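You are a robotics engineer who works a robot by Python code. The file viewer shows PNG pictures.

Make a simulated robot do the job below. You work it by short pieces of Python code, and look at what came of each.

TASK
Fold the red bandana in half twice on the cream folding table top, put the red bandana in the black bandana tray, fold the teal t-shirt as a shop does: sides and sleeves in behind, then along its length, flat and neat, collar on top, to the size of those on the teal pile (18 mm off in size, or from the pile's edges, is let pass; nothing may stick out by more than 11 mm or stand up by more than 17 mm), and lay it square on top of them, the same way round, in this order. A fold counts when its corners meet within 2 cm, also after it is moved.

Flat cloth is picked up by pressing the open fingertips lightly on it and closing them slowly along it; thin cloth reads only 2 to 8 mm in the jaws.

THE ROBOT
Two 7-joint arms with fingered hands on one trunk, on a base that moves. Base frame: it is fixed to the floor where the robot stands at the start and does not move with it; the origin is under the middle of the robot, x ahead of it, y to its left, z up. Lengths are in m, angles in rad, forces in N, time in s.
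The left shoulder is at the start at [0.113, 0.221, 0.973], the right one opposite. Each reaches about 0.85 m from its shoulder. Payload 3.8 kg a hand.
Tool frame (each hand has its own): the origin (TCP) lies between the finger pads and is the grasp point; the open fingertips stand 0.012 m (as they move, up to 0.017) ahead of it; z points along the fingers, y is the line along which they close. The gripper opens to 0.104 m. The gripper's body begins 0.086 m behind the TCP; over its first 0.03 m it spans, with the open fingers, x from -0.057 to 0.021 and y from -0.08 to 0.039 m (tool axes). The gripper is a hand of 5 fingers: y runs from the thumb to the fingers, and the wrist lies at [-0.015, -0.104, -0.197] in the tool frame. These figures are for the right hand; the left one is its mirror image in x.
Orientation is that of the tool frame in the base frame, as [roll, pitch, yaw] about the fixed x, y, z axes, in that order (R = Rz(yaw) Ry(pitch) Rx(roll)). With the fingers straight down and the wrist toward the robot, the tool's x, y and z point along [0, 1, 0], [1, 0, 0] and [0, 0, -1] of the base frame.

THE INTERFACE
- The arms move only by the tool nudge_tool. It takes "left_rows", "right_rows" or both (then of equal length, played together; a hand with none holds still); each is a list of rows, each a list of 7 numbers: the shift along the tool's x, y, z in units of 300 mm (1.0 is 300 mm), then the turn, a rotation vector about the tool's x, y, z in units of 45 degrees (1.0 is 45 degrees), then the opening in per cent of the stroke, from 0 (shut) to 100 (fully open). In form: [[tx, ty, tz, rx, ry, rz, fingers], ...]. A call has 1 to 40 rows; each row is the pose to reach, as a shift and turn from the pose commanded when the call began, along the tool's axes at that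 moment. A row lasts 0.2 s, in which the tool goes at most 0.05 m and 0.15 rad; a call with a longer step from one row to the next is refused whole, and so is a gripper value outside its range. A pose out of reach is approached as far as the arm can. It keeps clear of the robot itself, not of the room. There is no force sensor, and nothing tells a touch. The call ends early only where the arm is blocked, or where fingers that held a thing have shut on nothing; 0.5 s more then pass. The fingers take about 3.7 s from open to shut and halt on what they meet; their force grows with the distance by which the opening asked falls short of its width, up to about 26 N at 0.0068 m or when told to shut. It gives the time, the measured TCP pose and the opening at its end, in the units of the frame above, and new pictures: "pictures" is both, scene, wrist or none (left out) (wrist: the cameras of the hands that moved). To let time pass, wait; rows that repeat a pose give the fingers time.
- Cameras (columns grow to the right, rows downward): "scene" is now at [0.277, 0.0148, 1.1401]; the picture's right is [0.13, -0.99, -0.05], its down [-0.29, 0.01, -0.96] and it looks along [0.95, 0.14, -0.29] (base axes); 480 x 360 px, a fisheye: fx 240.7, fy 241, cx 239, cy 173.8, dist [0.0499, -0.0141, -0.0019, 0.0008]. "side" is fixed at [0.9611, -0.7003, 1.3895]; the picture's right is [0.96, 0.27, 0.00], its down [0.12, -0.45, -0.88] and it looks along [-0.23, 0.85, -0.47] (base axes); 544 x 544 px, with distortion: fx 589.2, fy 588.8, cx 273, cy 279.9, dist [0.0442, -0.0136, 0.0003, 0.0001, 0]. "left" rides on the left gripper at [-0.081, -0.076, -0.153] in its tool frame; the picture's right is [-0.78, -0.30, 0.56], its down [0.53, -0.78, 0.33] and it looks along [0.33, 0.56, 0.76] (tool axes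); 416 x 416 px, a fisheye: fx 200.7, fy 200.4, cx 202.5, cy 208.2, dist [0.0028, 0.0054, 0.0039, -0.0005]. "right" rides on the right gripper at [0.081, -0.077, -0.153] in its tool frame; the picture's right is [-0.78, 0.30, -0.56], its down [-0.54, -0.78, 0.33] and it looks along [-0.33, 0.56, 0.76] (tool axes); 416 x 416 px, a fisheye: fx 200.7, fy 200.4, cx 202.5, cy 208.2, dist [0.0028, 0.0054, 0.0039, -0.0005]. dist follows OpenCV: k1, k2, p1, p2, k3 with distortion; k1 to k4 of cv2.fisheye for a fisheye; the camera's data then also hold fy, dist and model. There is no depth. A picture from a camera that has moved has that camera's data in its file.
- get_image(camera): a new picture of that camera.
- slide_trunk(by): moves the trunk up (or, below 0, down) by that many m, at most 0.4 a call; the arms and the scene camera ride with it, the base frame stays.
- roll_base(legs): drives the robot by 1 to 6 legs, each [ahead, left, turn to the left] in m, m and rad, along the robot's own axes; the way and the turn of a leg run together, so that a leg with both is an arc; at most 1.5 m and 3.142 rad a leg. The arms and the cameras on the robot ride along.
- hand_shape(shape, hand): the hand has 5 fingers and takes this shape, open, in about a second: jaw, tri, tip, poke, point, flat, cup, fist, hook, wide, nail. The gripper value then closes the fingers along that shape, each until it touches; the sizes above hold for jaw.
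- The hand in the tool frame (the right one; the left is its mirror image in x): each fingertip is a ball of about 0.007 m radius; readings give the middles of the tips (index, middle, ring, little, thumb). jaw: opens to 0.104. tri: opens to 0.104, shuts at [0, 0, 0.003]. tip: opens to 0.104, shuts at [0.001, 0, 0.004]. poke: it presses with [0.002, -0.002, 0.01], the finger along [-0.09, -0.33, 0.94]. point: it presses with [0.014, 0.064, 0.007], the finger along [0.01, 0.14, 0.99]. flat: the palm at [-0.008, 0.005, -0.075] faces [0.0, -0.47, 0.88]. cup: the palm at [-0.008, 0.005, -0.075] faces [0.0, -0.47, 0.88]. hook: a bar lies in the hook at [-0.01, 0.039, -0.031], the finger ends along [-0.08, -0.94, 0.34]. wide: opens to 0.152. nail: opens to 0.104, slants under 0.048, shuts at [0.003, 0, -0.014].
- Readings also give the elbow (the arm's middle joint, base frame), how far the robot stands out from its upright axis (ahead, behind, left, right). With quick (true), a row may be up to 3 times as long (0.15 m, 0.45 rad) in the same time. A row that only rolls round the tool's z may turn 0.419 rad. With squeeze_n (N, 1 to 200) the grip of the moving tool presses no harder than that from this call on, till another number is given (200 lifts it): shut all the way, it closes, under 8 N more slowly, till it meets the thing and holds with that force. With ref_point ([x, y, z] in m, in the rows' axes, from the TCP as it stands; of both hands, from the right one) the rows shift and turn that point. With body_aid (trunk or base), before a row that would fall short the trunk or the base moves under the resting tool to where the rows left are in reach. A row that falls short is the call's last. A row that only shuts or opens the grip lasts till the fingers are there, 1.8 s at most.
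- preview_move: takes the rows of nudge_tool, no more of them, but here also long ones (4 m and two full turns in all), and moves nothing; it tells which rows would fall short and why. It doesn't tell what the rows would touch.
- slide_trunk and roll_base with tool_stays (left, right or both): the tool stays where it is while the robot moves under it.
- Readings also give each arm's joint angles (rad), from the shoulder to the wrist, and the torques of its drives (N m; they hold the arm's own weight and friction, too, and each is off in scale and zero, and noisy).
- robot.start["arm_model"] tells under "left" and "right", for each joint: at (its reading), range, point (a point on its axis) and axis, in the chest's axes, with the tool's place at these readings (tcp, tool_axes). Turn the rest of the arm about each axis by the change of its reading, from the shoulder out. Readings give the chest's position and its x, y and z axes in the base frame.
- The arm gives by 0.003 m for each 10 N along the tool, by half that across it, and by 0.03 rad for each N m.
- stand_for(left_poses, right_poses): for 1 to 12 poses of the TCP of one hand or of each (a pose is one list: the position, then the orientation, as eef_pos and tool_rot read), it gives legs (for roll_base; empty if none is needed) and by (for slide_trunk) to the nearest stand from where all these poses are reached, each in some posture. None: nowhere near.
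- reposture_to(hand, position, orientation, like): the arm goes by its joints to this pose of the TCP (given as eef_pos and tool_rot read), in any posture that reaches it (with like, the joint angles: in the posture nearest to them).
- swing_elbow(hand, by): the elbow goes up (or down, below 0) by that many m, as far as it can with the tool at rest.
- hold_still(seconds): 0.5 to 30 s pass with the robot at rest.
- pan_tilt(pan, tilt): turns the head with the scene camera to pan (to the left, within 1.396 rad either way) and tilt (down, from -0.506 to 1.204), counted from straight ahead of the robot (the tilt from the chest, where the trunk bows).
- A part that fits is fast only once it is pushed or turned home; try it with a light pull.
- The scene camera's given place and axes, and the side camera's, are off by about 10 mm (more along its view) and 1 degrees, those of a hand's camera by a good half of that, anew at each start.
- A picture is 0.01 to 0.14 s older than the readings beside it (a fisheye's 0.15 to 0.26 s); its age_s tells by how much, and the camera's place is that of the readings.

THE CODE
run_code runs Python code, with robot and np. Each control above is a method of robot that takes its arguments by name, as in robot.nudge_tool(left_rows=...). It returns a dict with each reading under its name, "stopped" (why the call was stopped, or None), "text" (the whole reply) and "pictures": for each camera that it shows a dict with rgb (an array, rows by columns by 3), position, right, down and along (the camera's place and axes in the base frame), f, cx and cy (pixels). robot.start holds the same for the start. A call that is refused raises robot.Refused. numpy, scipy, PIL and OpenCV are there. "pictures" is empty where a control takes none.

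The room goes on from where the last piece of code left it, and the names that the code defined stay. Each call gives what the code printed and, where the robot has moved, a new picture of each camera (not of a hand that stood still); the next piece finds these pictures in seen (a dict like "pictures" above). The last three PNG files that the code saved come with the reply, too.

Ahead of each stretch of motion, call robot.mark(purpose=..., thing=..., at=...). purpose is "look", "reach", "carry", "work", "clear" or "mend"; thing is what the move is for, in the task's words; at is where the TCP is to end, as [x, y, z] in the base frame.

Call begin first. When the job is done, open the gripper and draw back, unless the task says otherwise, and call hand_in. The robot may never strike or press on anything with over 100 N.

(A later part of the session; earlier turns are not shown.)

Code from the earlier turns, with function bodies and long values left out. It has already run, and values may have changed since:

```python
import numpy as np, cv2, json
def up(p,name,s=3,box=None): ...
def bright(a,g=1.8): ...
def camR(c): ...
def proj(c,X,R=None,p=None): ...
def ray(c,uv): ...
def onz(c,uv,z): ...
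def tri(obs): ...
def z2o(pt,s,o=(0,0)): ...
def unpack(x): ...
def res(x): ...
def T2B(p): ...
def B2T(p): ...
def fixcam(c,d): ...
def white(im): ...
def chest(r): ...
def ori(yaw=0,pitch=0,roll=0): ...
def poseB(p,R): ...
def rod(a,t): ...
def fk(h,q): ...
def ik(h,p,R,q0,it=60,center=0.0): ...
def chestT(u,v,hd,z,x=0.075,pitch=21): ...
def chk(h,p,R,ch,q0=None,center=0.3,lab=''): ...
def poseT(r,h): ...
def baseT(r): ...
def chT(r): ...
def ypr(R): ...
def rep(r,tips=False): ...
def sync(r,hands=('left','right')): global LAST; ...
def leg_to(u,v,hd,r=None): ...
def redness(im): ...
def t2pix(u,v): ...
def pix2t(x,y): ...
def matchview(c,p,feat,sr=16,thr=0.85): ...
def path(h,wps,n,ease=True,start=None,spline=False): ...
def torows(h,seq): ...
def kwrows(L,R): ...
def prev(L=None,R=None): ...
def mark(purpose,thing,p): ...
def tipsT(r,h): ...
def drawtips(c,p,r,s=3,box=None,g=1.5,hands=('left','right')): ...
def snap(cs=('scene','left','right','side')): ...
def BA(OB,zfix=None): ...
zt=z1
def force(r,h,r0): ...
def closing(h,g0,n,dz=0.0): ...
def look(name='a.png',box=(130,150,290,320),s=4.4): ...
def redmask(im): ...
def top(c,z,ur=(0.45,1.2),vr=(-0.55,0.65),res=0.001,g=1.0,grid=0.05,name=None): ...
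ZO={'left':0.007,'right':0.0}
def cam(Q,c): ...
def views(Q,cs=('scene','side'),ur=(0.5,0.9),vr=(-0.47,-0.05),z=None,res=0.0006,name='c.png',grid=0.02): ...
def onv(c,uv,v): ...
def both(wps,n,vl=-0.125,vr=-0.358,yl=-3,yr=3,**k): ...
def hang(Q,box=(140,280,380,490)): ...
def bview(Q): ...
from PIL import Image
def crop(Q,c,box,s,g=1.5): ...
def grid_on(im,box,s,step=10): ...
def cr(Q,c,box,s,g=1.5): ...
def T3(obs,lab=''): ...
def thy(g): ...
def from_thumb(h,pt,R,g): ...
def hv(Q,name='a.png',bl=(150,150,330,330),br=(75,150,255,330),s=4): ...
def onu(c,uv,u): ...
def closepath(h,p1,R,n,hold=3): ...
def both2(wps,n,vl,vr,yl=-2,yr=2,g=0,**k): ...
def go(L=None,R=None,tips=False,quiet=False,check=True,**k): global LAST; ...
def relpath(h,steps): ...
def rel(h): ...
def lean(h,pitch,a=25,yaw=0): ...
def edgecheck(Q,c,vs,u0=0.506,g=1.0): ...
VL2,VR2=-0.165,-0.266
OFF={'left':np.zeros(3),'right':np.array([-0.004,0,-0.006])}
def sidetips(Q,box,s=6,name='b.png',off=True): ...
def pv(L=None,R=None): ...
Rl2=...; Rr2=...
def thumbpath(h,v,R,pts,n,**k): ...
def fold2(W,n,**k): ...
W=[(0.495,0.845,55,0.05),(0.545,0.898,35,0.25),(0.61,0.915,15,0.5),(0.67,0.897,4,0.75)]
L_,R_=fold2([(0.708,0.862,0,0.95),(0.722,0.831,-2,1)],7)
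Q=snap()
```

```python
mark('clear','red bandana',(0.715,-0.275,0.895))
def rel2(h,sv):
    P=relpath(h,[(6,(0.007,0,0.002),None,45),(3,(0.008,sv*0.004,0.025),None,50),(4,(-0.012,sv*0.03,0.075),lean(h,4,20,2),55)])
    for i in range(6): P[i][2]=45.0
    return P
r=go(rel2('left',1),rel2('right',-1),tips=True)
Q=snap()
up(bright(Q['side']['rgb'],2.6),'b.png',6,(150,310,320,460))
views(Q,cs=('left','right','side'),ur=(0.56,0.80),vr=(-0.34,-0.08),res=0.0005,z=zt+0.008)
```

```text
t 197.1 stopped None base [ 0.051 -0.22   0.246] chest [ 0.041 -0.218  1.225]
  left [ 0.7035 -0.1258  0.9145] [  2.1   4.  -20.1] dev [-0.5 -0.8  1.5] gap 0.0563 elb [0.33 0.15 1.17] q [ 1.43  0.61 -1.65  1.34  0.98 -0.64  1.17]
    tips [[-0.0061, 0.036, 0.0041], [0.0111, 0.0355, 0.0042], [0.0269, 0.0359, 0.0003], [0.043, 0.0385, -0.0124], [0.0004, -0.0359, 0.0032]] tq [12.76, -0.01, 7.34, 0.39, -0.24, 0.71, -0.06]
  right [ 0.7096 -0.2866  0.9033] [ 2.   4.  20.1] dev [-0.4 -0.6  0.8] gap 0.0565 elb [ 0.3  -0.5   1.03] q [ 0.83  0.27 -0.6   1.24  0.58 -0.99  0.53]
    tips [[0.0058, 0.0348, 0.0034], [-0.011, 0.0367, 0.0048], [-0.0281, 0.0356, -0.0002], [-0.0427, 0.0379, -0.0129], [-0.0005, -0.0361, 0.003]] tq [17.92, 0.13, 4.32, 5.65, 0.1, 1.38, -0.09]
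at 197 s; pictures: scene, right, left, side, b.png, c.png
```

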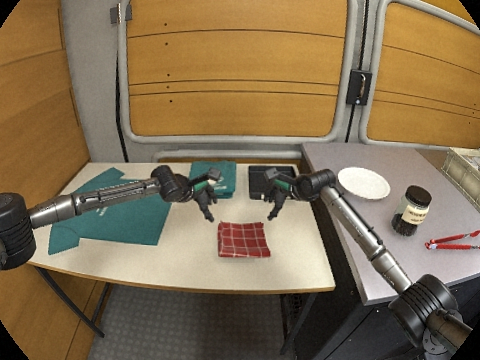

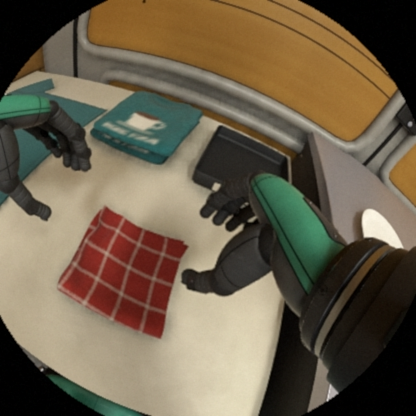

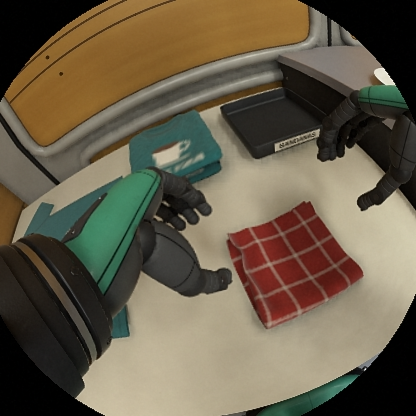

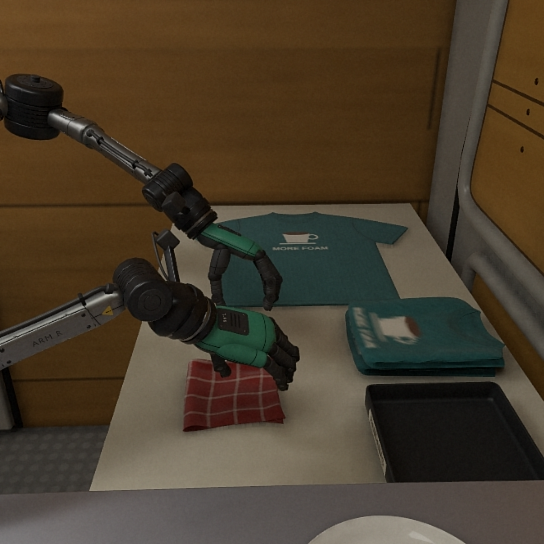

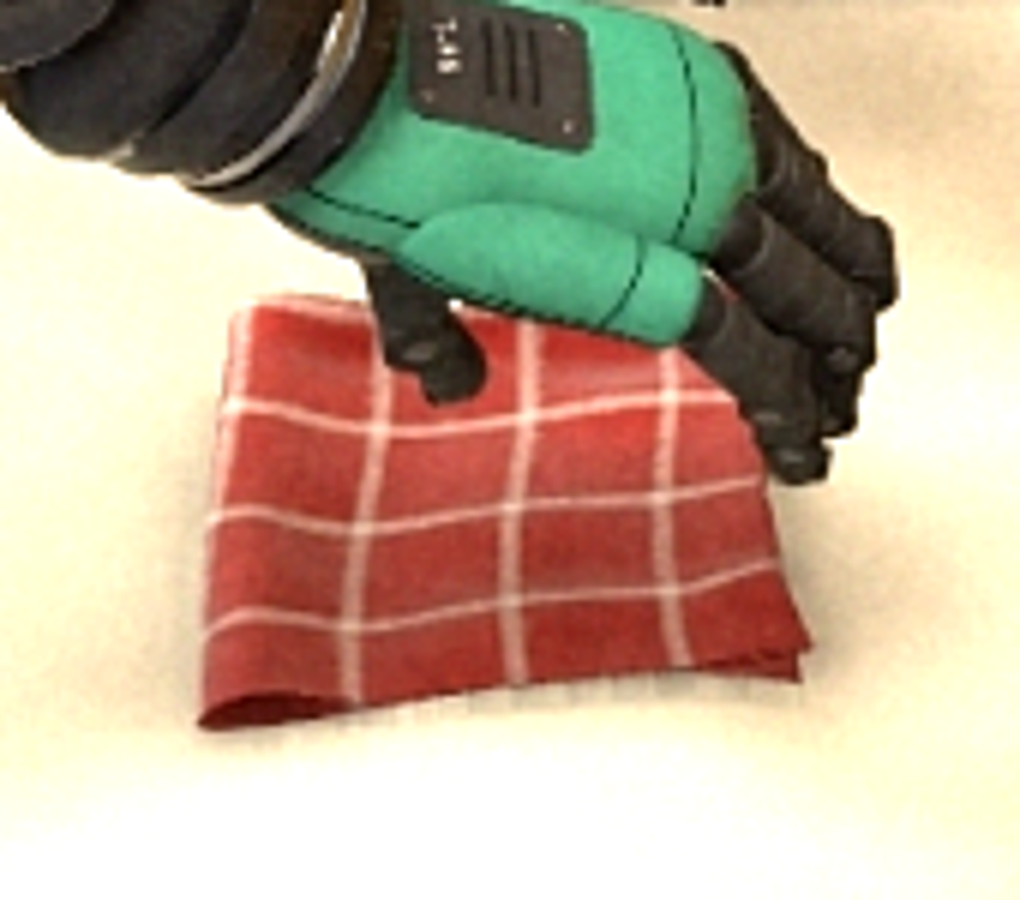

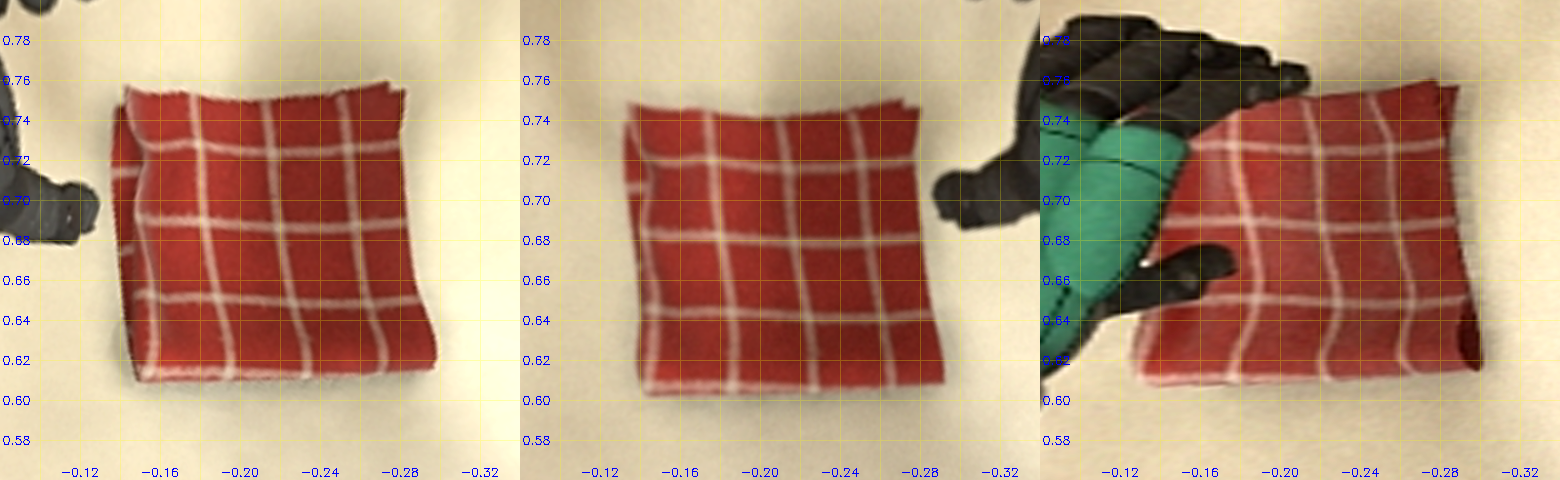

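```python
def twistL(y0,dy=187,zz=0.818,g=85):
    c0=np.array([0.683,-0.213]); 
    A=path('left',[((0.675,-0.19,0.875),ori(y0*0.8,2),75),((c0[0],c0[1],0.845),ori(y0,0.7),g),((c0[0],c0[1],zz),ori(y0,0.7),g)],12)
    B=path('left',[((0.625,-0.205,zz),ori(y0-0.25*dy,0.7),g),((0.60,-0.20,zz),ori(y0-0.5*dy,0.7),g),((0.585,-0.20,zz),ori(y0-0.75*dy,0.7),g),((0.545,-0.20,zz),ori(y0-dy,0.7),g)],28,start=A[-1])
    return A,B
for y0 in (25,35,45):
    A,B=twistL(y0)
    Rw=path('right',[((0.56,-0.37,0.92),lean('right',20,10),55)],12); Rw+= [Rw[-1]]*28
    print(y0); 
    try: pv(A+B,Rw)
    except Exception as e: print(e)
```

```text
25
left hand would fall short: row 34, 35, 36, 37, 38, 39, 40 (row 34: the arm is stretched; short by 0.001 m and 0.052 rad; the last pose is in reach with the trunk moved by -0.1 m; with body_aid the robot looks for a place from which the rows are in reach)
35
every row is in reach
45
every row is in reach
at 197 s; pictures: scene, side
```

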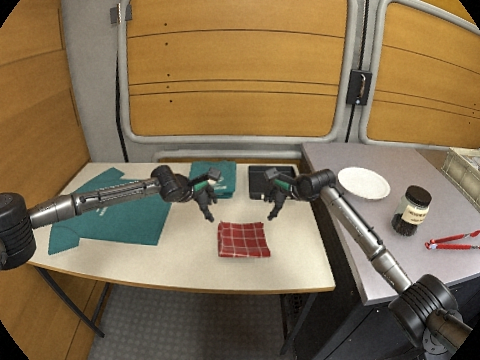

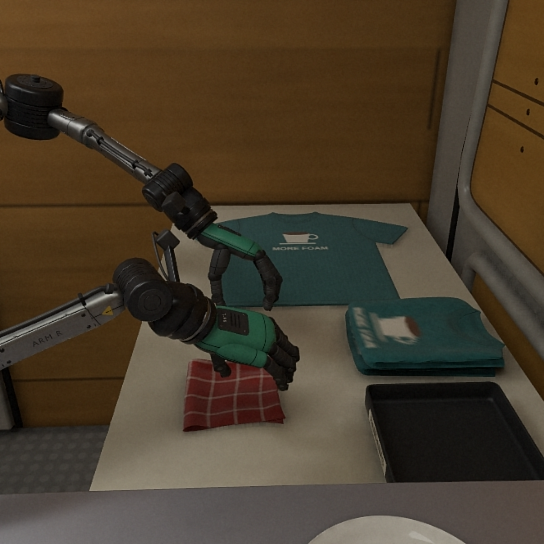

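```python
mark('reach','red bandana',(0.683,-0.213,0.819))
A,B=twistL(45,zz=0.8195)
Rw=path('right',[((0.58,-0.35,0.91),lean('right',25,17),55),((0.47,-0.35,0.885),lean('right',45,17),60)],12)
r=go(A,Rw,tips=True)
Q=snap()
up(bright(Q['side']['rgb'],2.6),'b.png',5,(130,280,330,460))
views(Q,cs=('left','scene','side'),ur=(0.56,0.80),vr=(-0.34,-0.08),res=0.0005,z=zt+0.008)
```

```text
t 200.0 stopped None base [ 0.051 -0.22   0.246] chest [ 0.041 -0.218  1.226]
  left [ 0.682  -0.2133  0.8205] [44.7  0.8  0.1] dev [-1.  -0.3  1. ] gap 0.0868 elb [ 0.33 -0.11  1.12] q [ 1.28 -0.31 -1.68  0.3   0.76 -1.23  1.67]
    tips [[-0.0059, 0.0505, 0.0051], [0.012, 0.051, 0.0035], [0.0277, 0.0506, 0.0015], [0.0432, 0.0516, -0.0163], [0.0001, -0.0521, 0.0027]] tq [12.66, -2.67, 1.02, 0.47, -0.8, -0.01, 0.05]
  right [ 0.4692 -0.3509  0.8849] [ 0.1 45.  17.1] dev [-0.8 -0.9 -0.1] gap 0.0607 elb [-0.05 -0.52  0.97] q [-0.51  0.31 -0.18  2.19 -0.5  -0.14  0.87]
    tips [[0.0053, 0.0384, 0.0039], [-0.0116, 0.0383, 0.0041], [-0.028, 0.0392, 0.0001], [-0.0418, 0.0413, -0.0121], [0.0001, -0.0395, 0.0034]] tq [3.0, 2.92, -0.03, 6.75, 0.08, 1.28, 0.03]
at 200 s; pictures: scene, right, left, side, b.png, c.png
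```

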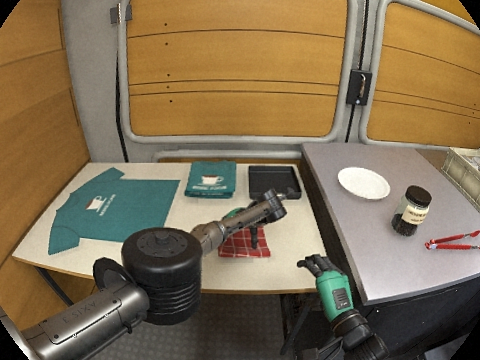

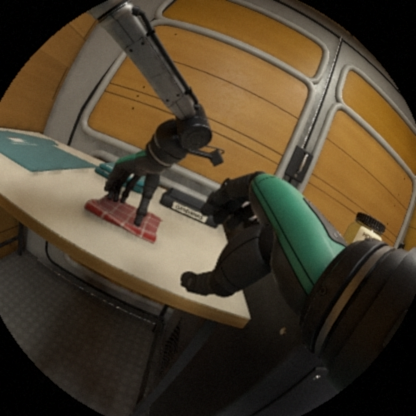

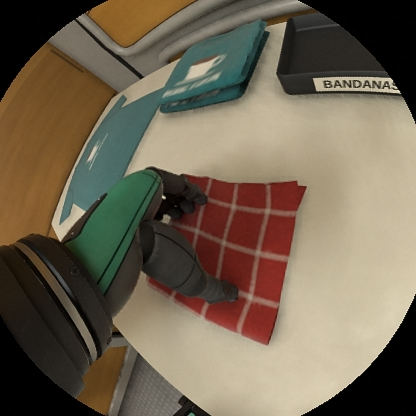

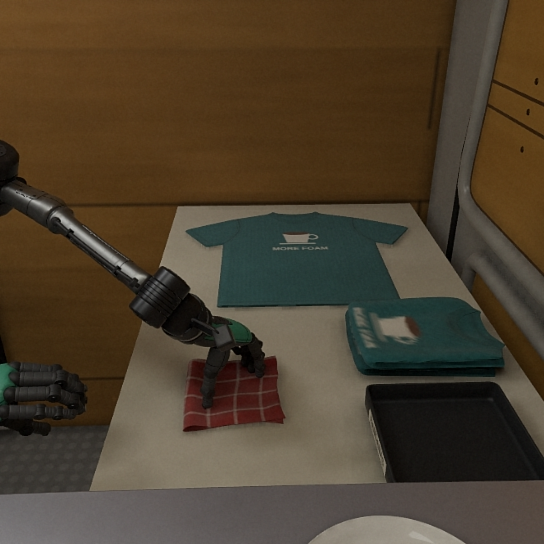

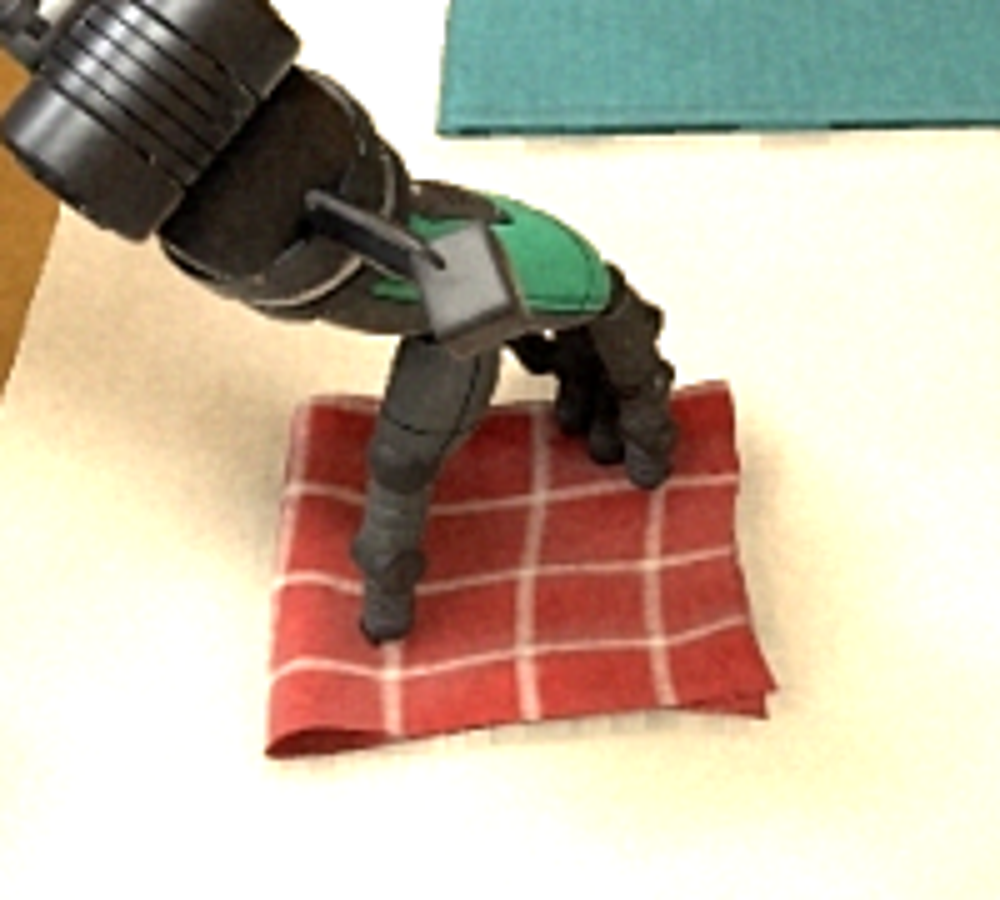

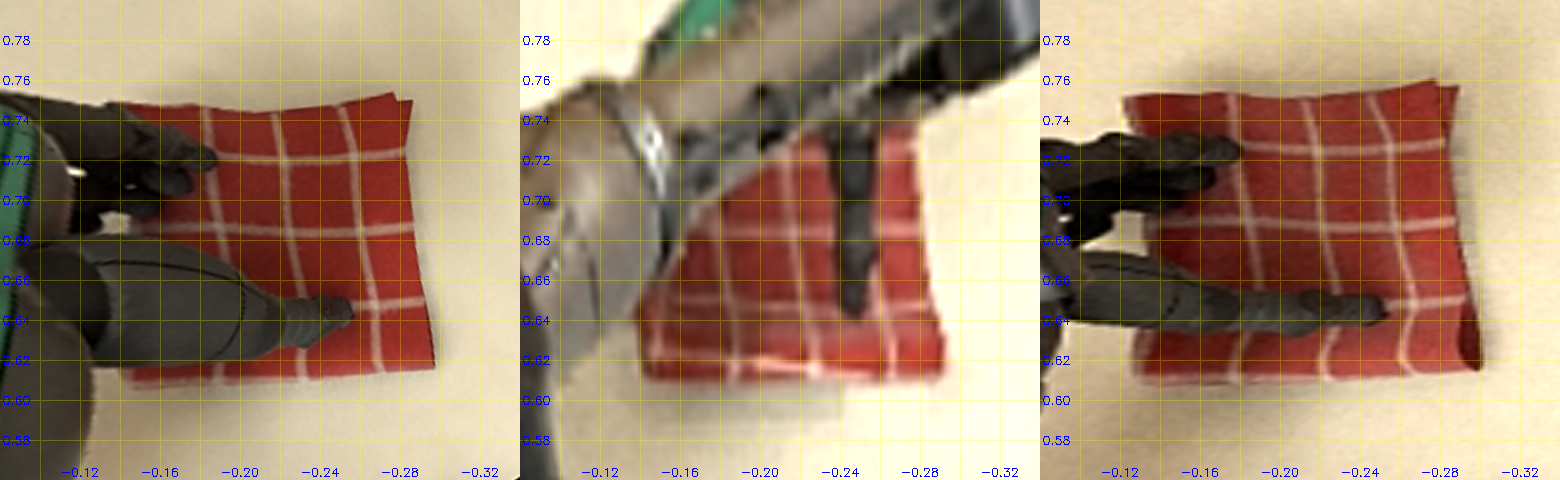

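```python
mark('carry','red bandana',(0.545,-0.213,0.817))
zz=0.817; g=85
A=path('left',[((0.683,-0.213,zz),ori(45,0.7),g)],2,ease=False)
B=path('left',[((0.63,-0.213,zz),ori(0,0.7),g),((0.60,-0.213,zz),ori(-48,0.7),g)],18,start=A[-1])
r=go(A+B,None,tips=True)
Q=snap()
up(bright(Q['side']['rgb'],2.6),'b.png',5,(90,280,290,460))
views(Q,cs=('left','scene','side'),ur=(0.48,0.72),vr=(-0.34,-0.08),res=0.0005,z=zt+0.008)
```

```text
t 204.5 stopped None base [ 0.051 -0.22   0.246] chest [ 0.04  -0.218  1.226]
  left [ 0.599  -0.2139  0.8203] [-48.2   1.    0.1] dev [-1.  -0.9  3.3] gap 0.0524 elb [0.35 0.11 1.15] q [ 1.4   0.46 -1.84  1.36  1.26 -0.51  0.24]
    tips [[-0.0056, 0.0318, 0.0041], [0.0108, 0.0346, 0.0035], [0.0279, 0.0279, 0.0006], [0.043, 0.0297, -0.012], [0.0006, -0.0336, 0.0034]] tq [10.66, -0.19, 5.34, 0.14, -0.01, 0.28, -0.11]
  right [ 0.4692 -0.3506  0.8851] [-0.1 45.  17.2] dev [-0.8 -0.6  0.1] gap 0.0607 elb [-0.05 -0.52  0.97] q [-0.5   0.31 -0.18  2.19 -0.5  -0.14  0.87]
    tips [[0.0053, 0.0384, 0.0039], [-0.0116, 0.0383, 0.0041], [-0.028, 0.0392, 0.0001], [-0.0418, 0.0413, -0.0121], [0.0001, -0.0395, 0.0034]] tq [2.55, 2.7, 0.34, 7.1, 0.04, 1.39, -0.02]
at 205 s; pictures: scene, left, side, b.png, c.png
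```

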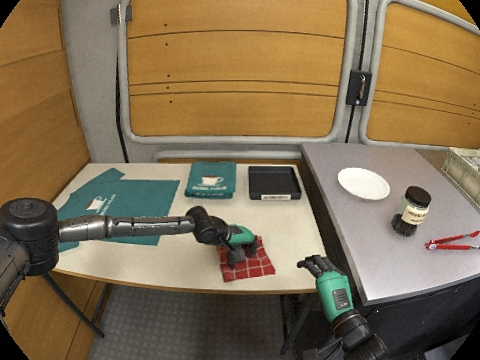

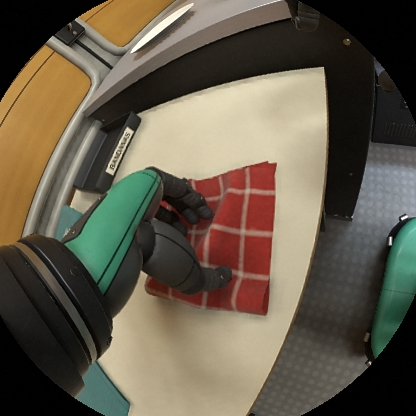

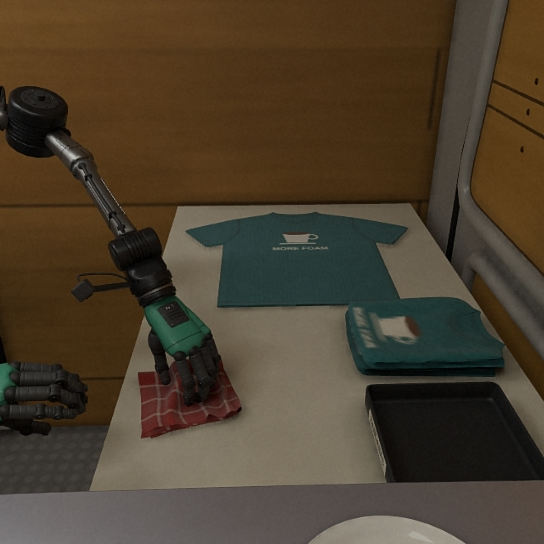

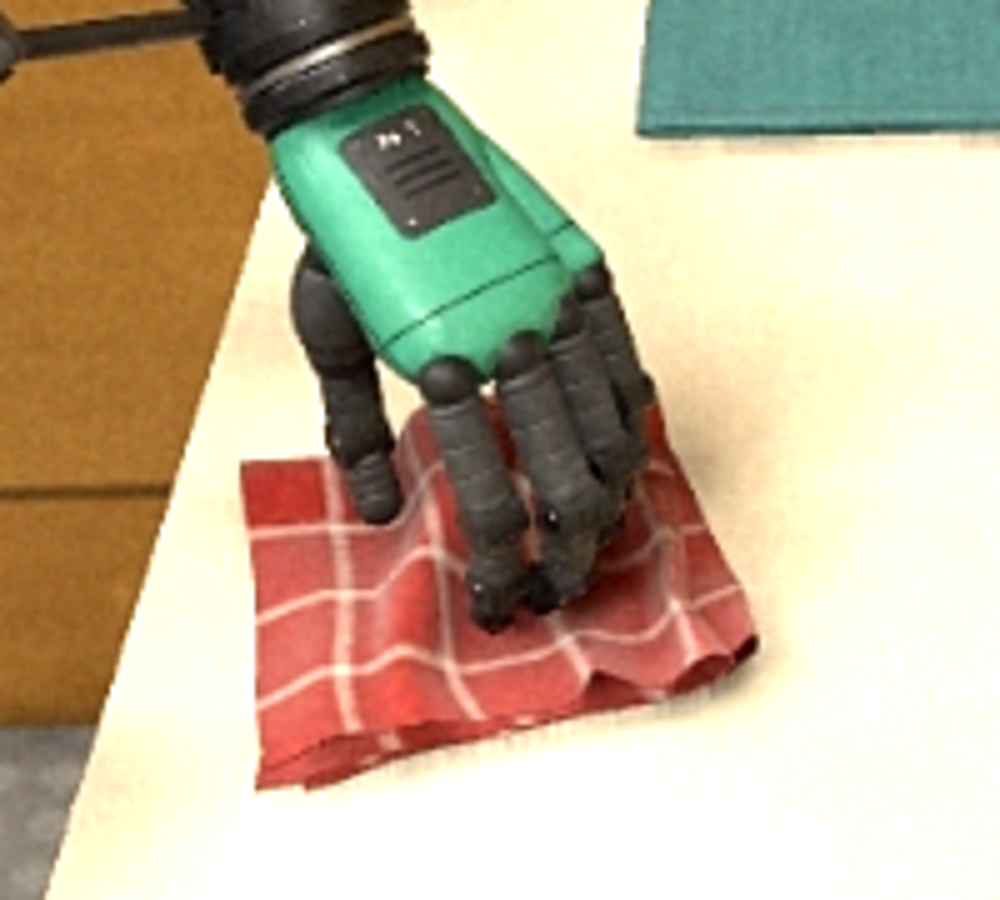

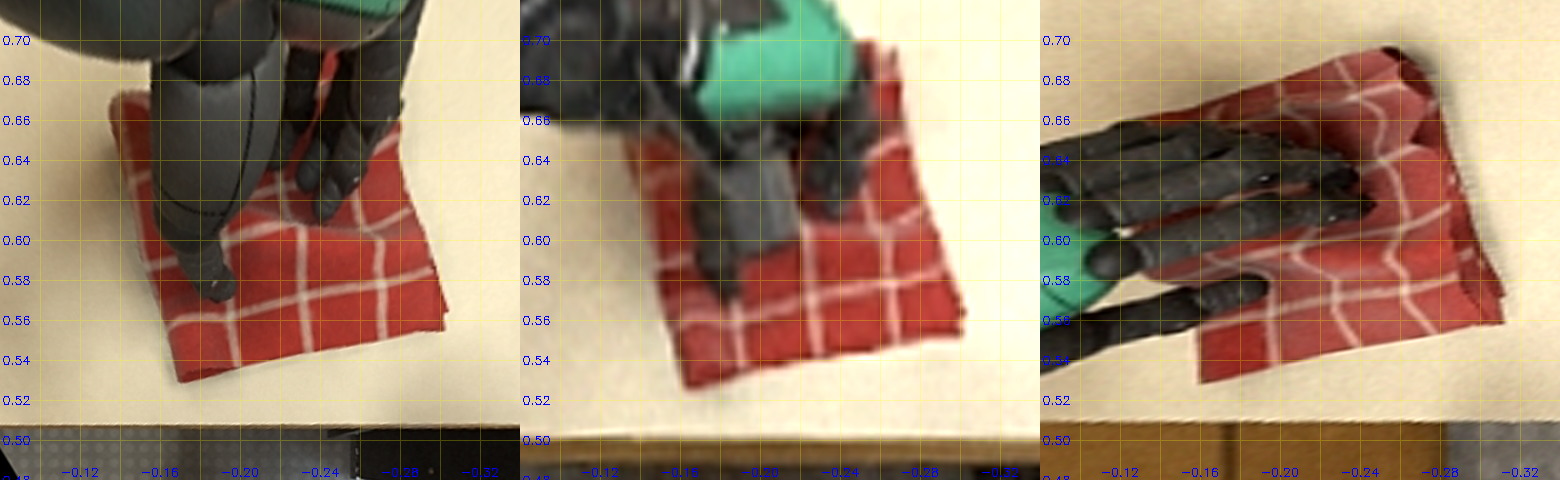

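```python
mark('mend','red bandana',(0.60,-0.213,0.818))
P=[[np.array([0.60,-0.213,0.818]),ori(-48,0.7),90.0]]*8
r=go(P,None,tips=True)
Q=snap()
up(bright(Q['side']['rgb'],2.6),'b.png',5,(90,280,290,460))
views(Q,cs=('left','scene','side'),ur=(0.48,0.72),vr=(-0.34,-0.08),res=0.0005,z=zt+0.008)
```

```text
t 207.1 stopped None base [ 0.051 -0.22   0.246] chest [ 0.04  -0.218  1.226]
  left [ 0.5994 -0.2134  0.8204] [-48.1   0.9   0.1] dev [-0.6 -0.4  2.4] gap 0.0868 elb [0.35 0.11 1.15] q [ 1.4   0.46 -1.84  1.36  1.26 -0.51  0.24]
    tips [[-0.0058, 0.0511, 0.0039], [0.0108, 0.0494, 0.0044], [0.0286, 0.0458, 0.0003], [0.0426, 0.0462, -0.0144], [-0.0002, -0.0478, 0.0046]] tq [10.74, 0.6, 5.72, 0.75, -0.1, 0.53, 0.02]
  right [ 0.4694 -0.3507  0.8851] [-0.1 45.  17.2] dev [-0.6 -0.7  0.1] gap 0.0607 elb [-0.05 -0.52  0.97] q [-0.5   0.31 -0.18  2.19 -0.5  -0.14  0.87]
    tips [[0.0053, 0.0384, 0.0039], [-0.0116, 0.0383, 0.0041], [-0.028, 0.0392, 0.0001], [-0.0418, 0.0413, -0.0121], [0.0001, -0.0395, 0.0034]] tq [2.48, 2.98, 0.24, 6.88, 0.05, 1.4, -0.05]
at 207 s; pictures: scene, left, side, b.png, c.png
```

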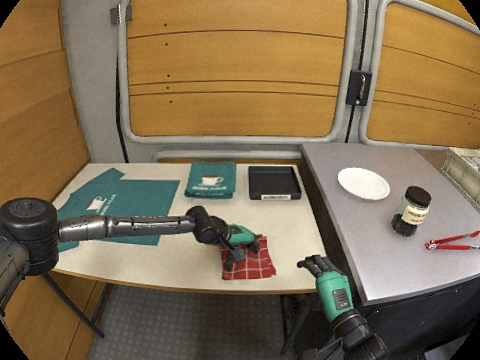

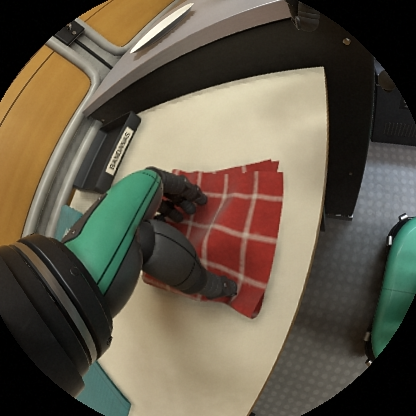

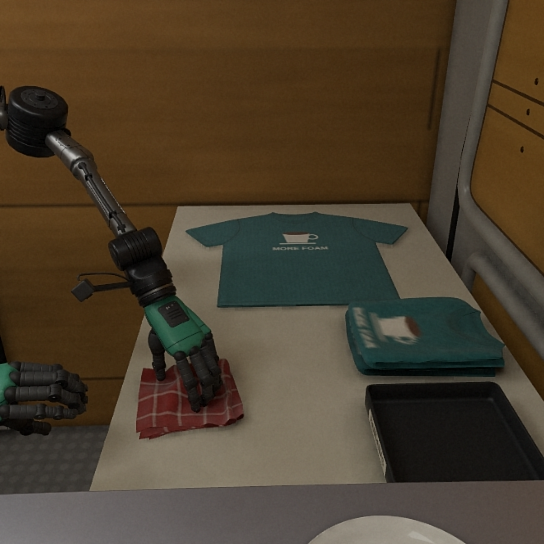

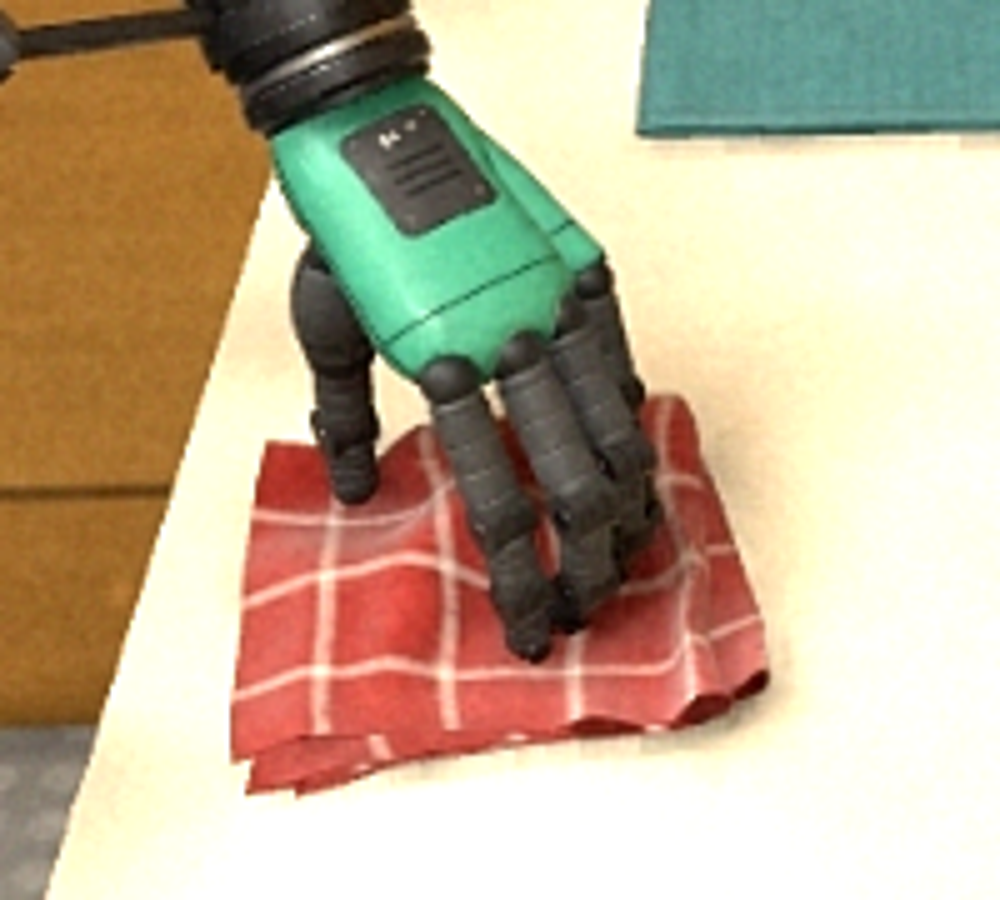

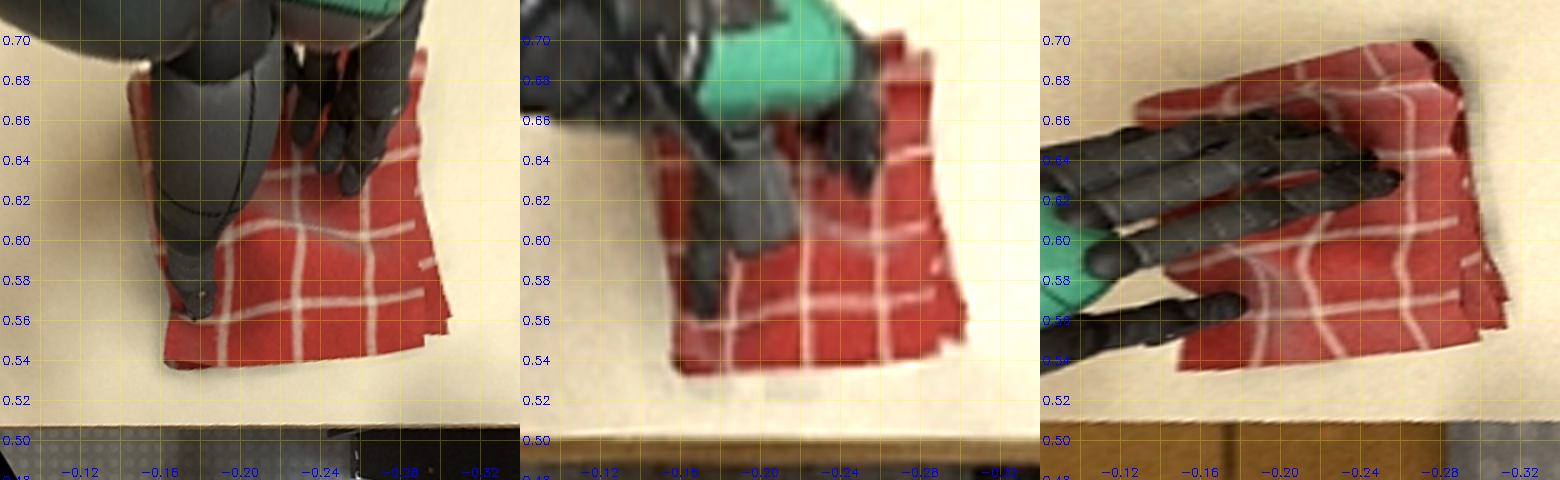

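```python
P=path('left',[((0.60,-0.213,0.845),ori(-48,0.7),90),((0.57,-0.165,0.89),ori(-30,15),70)],7)
r=go(P,None,tips=True)
Q=snap()
up(bright(Q['side']['rgb'],2.6),'b.png',8,(120,350,260,460))
views(Q,cs=('left','scene','side'),ur=(0.50,0.72),vr=(-0.34,-0.12),res=0.0004,z=zt+0.005)
Image.fromarray(np.hstack([cv2.resize(bright(Q[c]['rgb'],1.5),None,fx=2,fy=2,interpolation=cv2.INTER_CUBIC) for c in ('left','right')])).save('a.png')
```

```text
t 209.1 stopped None base [ 0.051 -0.22   0.246] chest [ 0.04  -0.218  1.225]
  left [ 0.5691 -0.1648  0.8909] [-30.2  15.2   0. ] dev [-0.9  0.2  0.9] gap 0.0709 elb [0.28 0.2  1.14] q [ 1.27  0.83 -1.64  1.9   0.42 -0.68  1.06]
    tips [[-0.0063, 0.0406, 0.0058], [0.0111, 0.0421, 0.0043], [0.0275, 0.044, -0.0003], [0.0431, 0.0458, -0.0125], [0.0003, -0.0368, 0.0037]] tq [10.03, 0.66, 7.04, 1.84, -0.42, 0.54, -0.02]
  right [ 0.4695 -0.3506  0.885 ] [-0.1 45.  17.2] dev [-0.5 -0.6  0. ] gap 0.0607 elb [-0.05 -0.52  0.97] q [-0.5   0.31 -0.18  2.2  -0.5  -0.14  0.87]
    tips [[0.0053, 0.0384, 0.0039], [-0.0116, 0.0383, 0.0041], [-0.028, 0.0392, 0.0001], [-0.0418, 0.0413, -0.0121], [0.0001, -0.0395, 0.0034]] tq [2.33, 1.53, 0.22, 7.15, -0.03, 1.39, -0.04]
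at 209 s; pictures: scene, left, side, b.png, c.png, a.png
```

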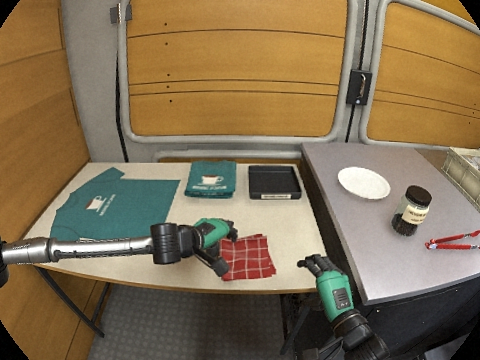

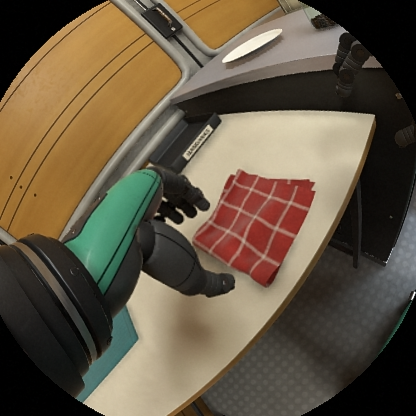

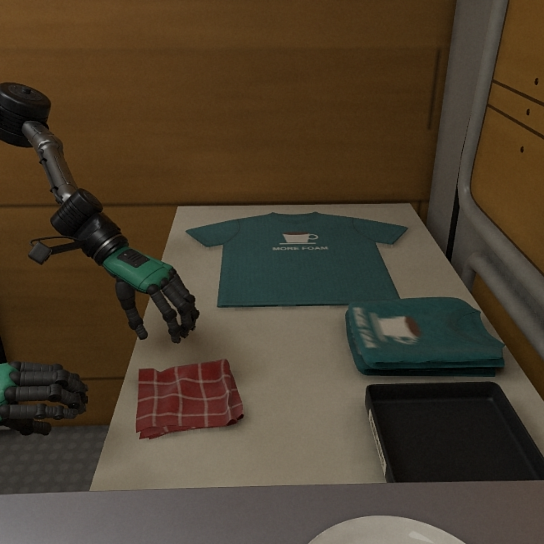

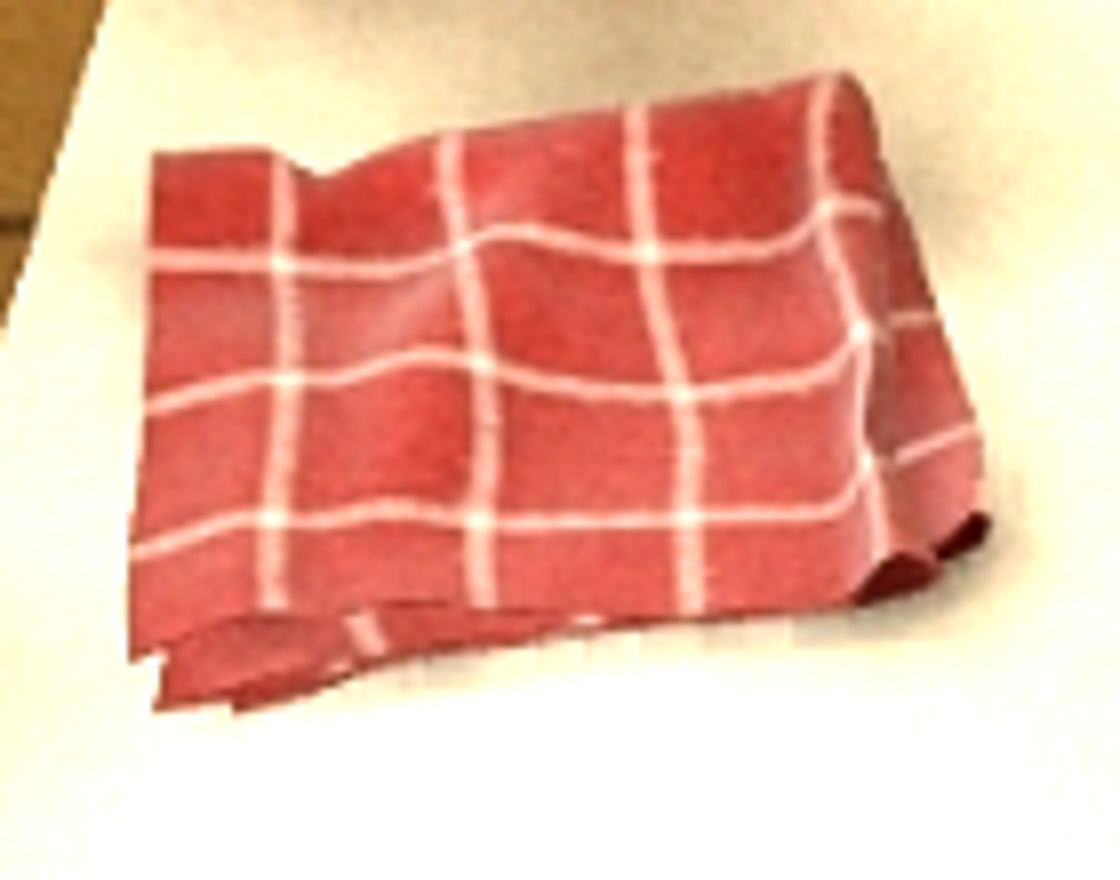

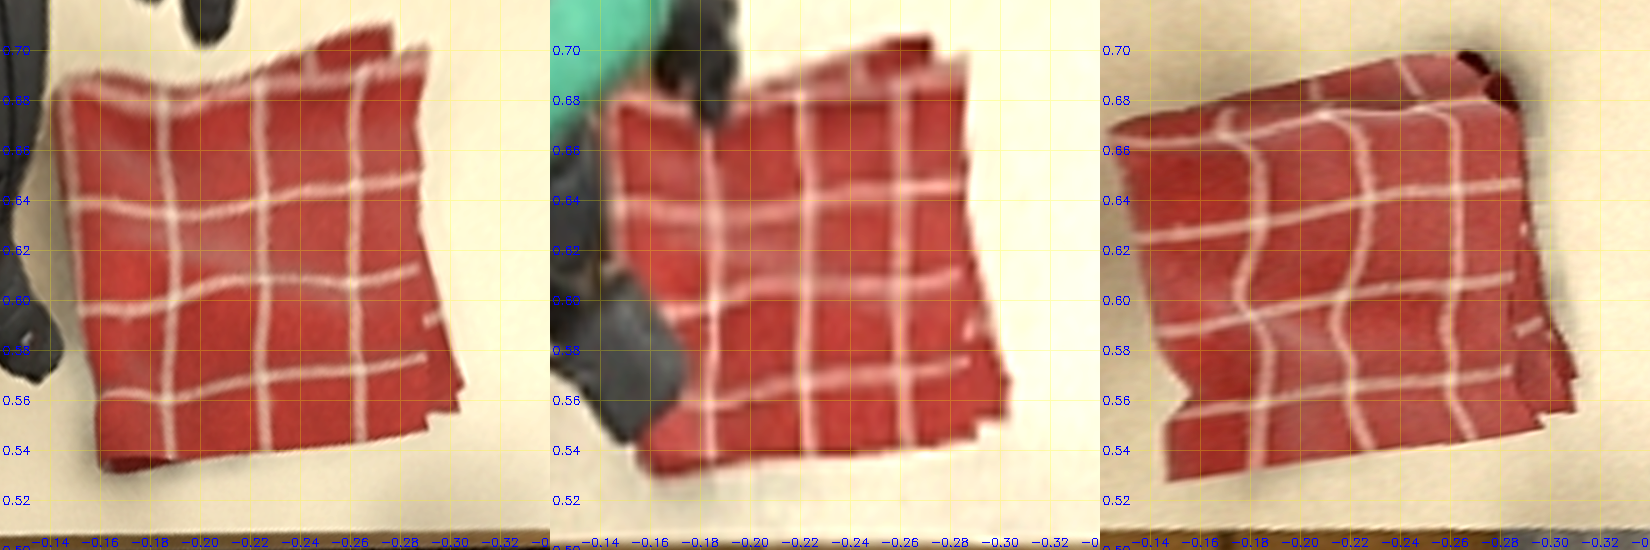

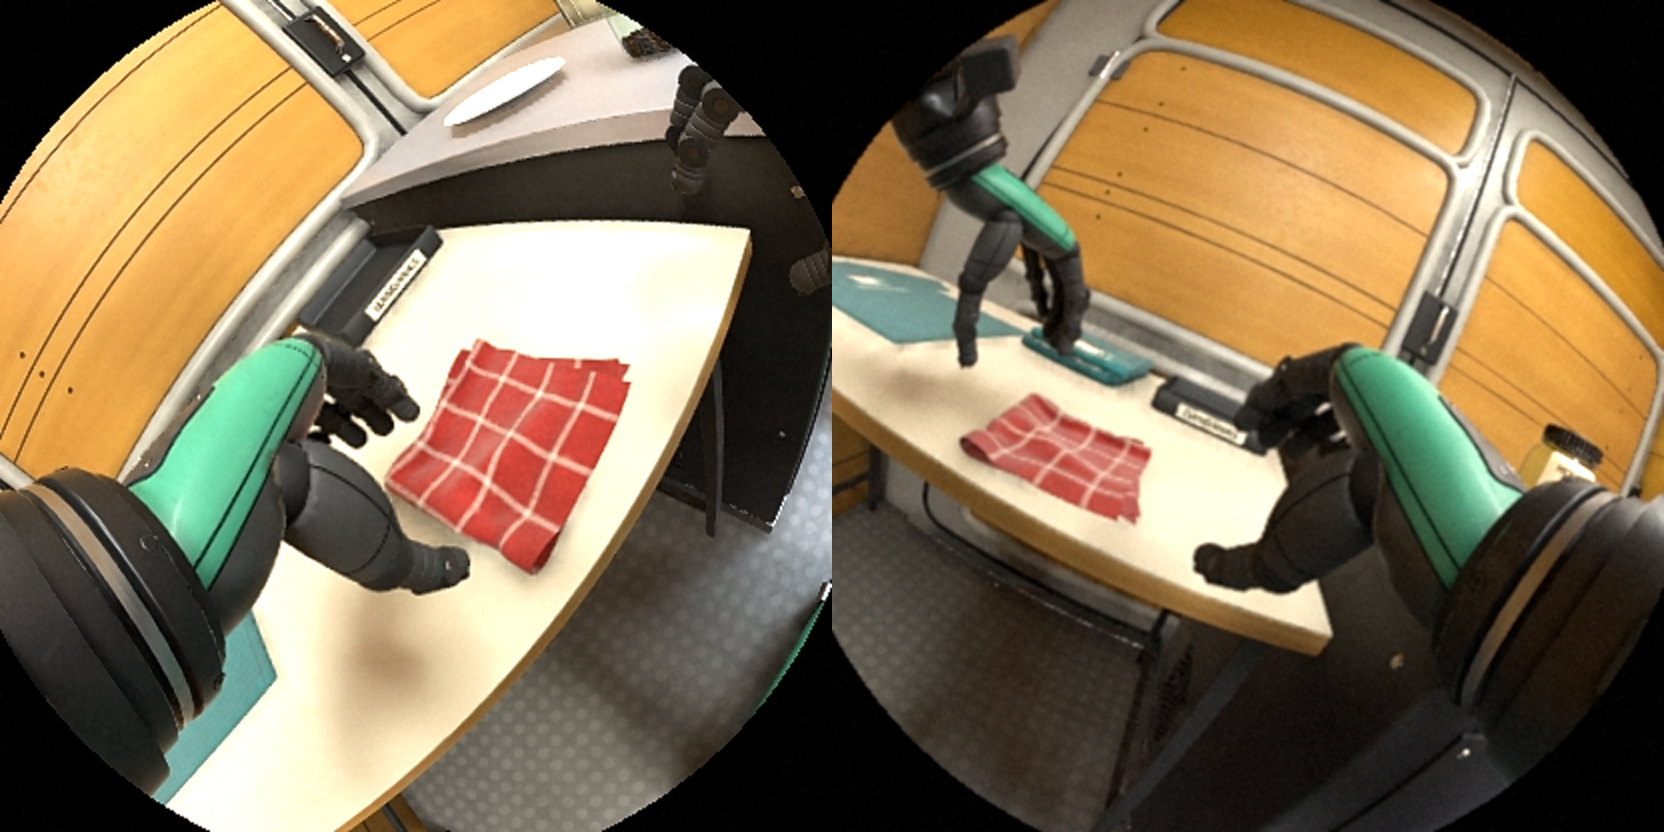

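```python
Image.fromarray(np.hstack([cr(Q,'left',(235,235,300,300),11,1.7),cr(Q,'right',(55,190,120,255),11,1.9)])).save('a.png')
Image.fromarray(np.hstack([cr(Q,'left',(265,160,330,225),11,1.7),cr(Q,'right',(110,205,175,270),11,1.9)])).save('b.png')
```

```text
at 209 s; pictures: a.png, b.png
```

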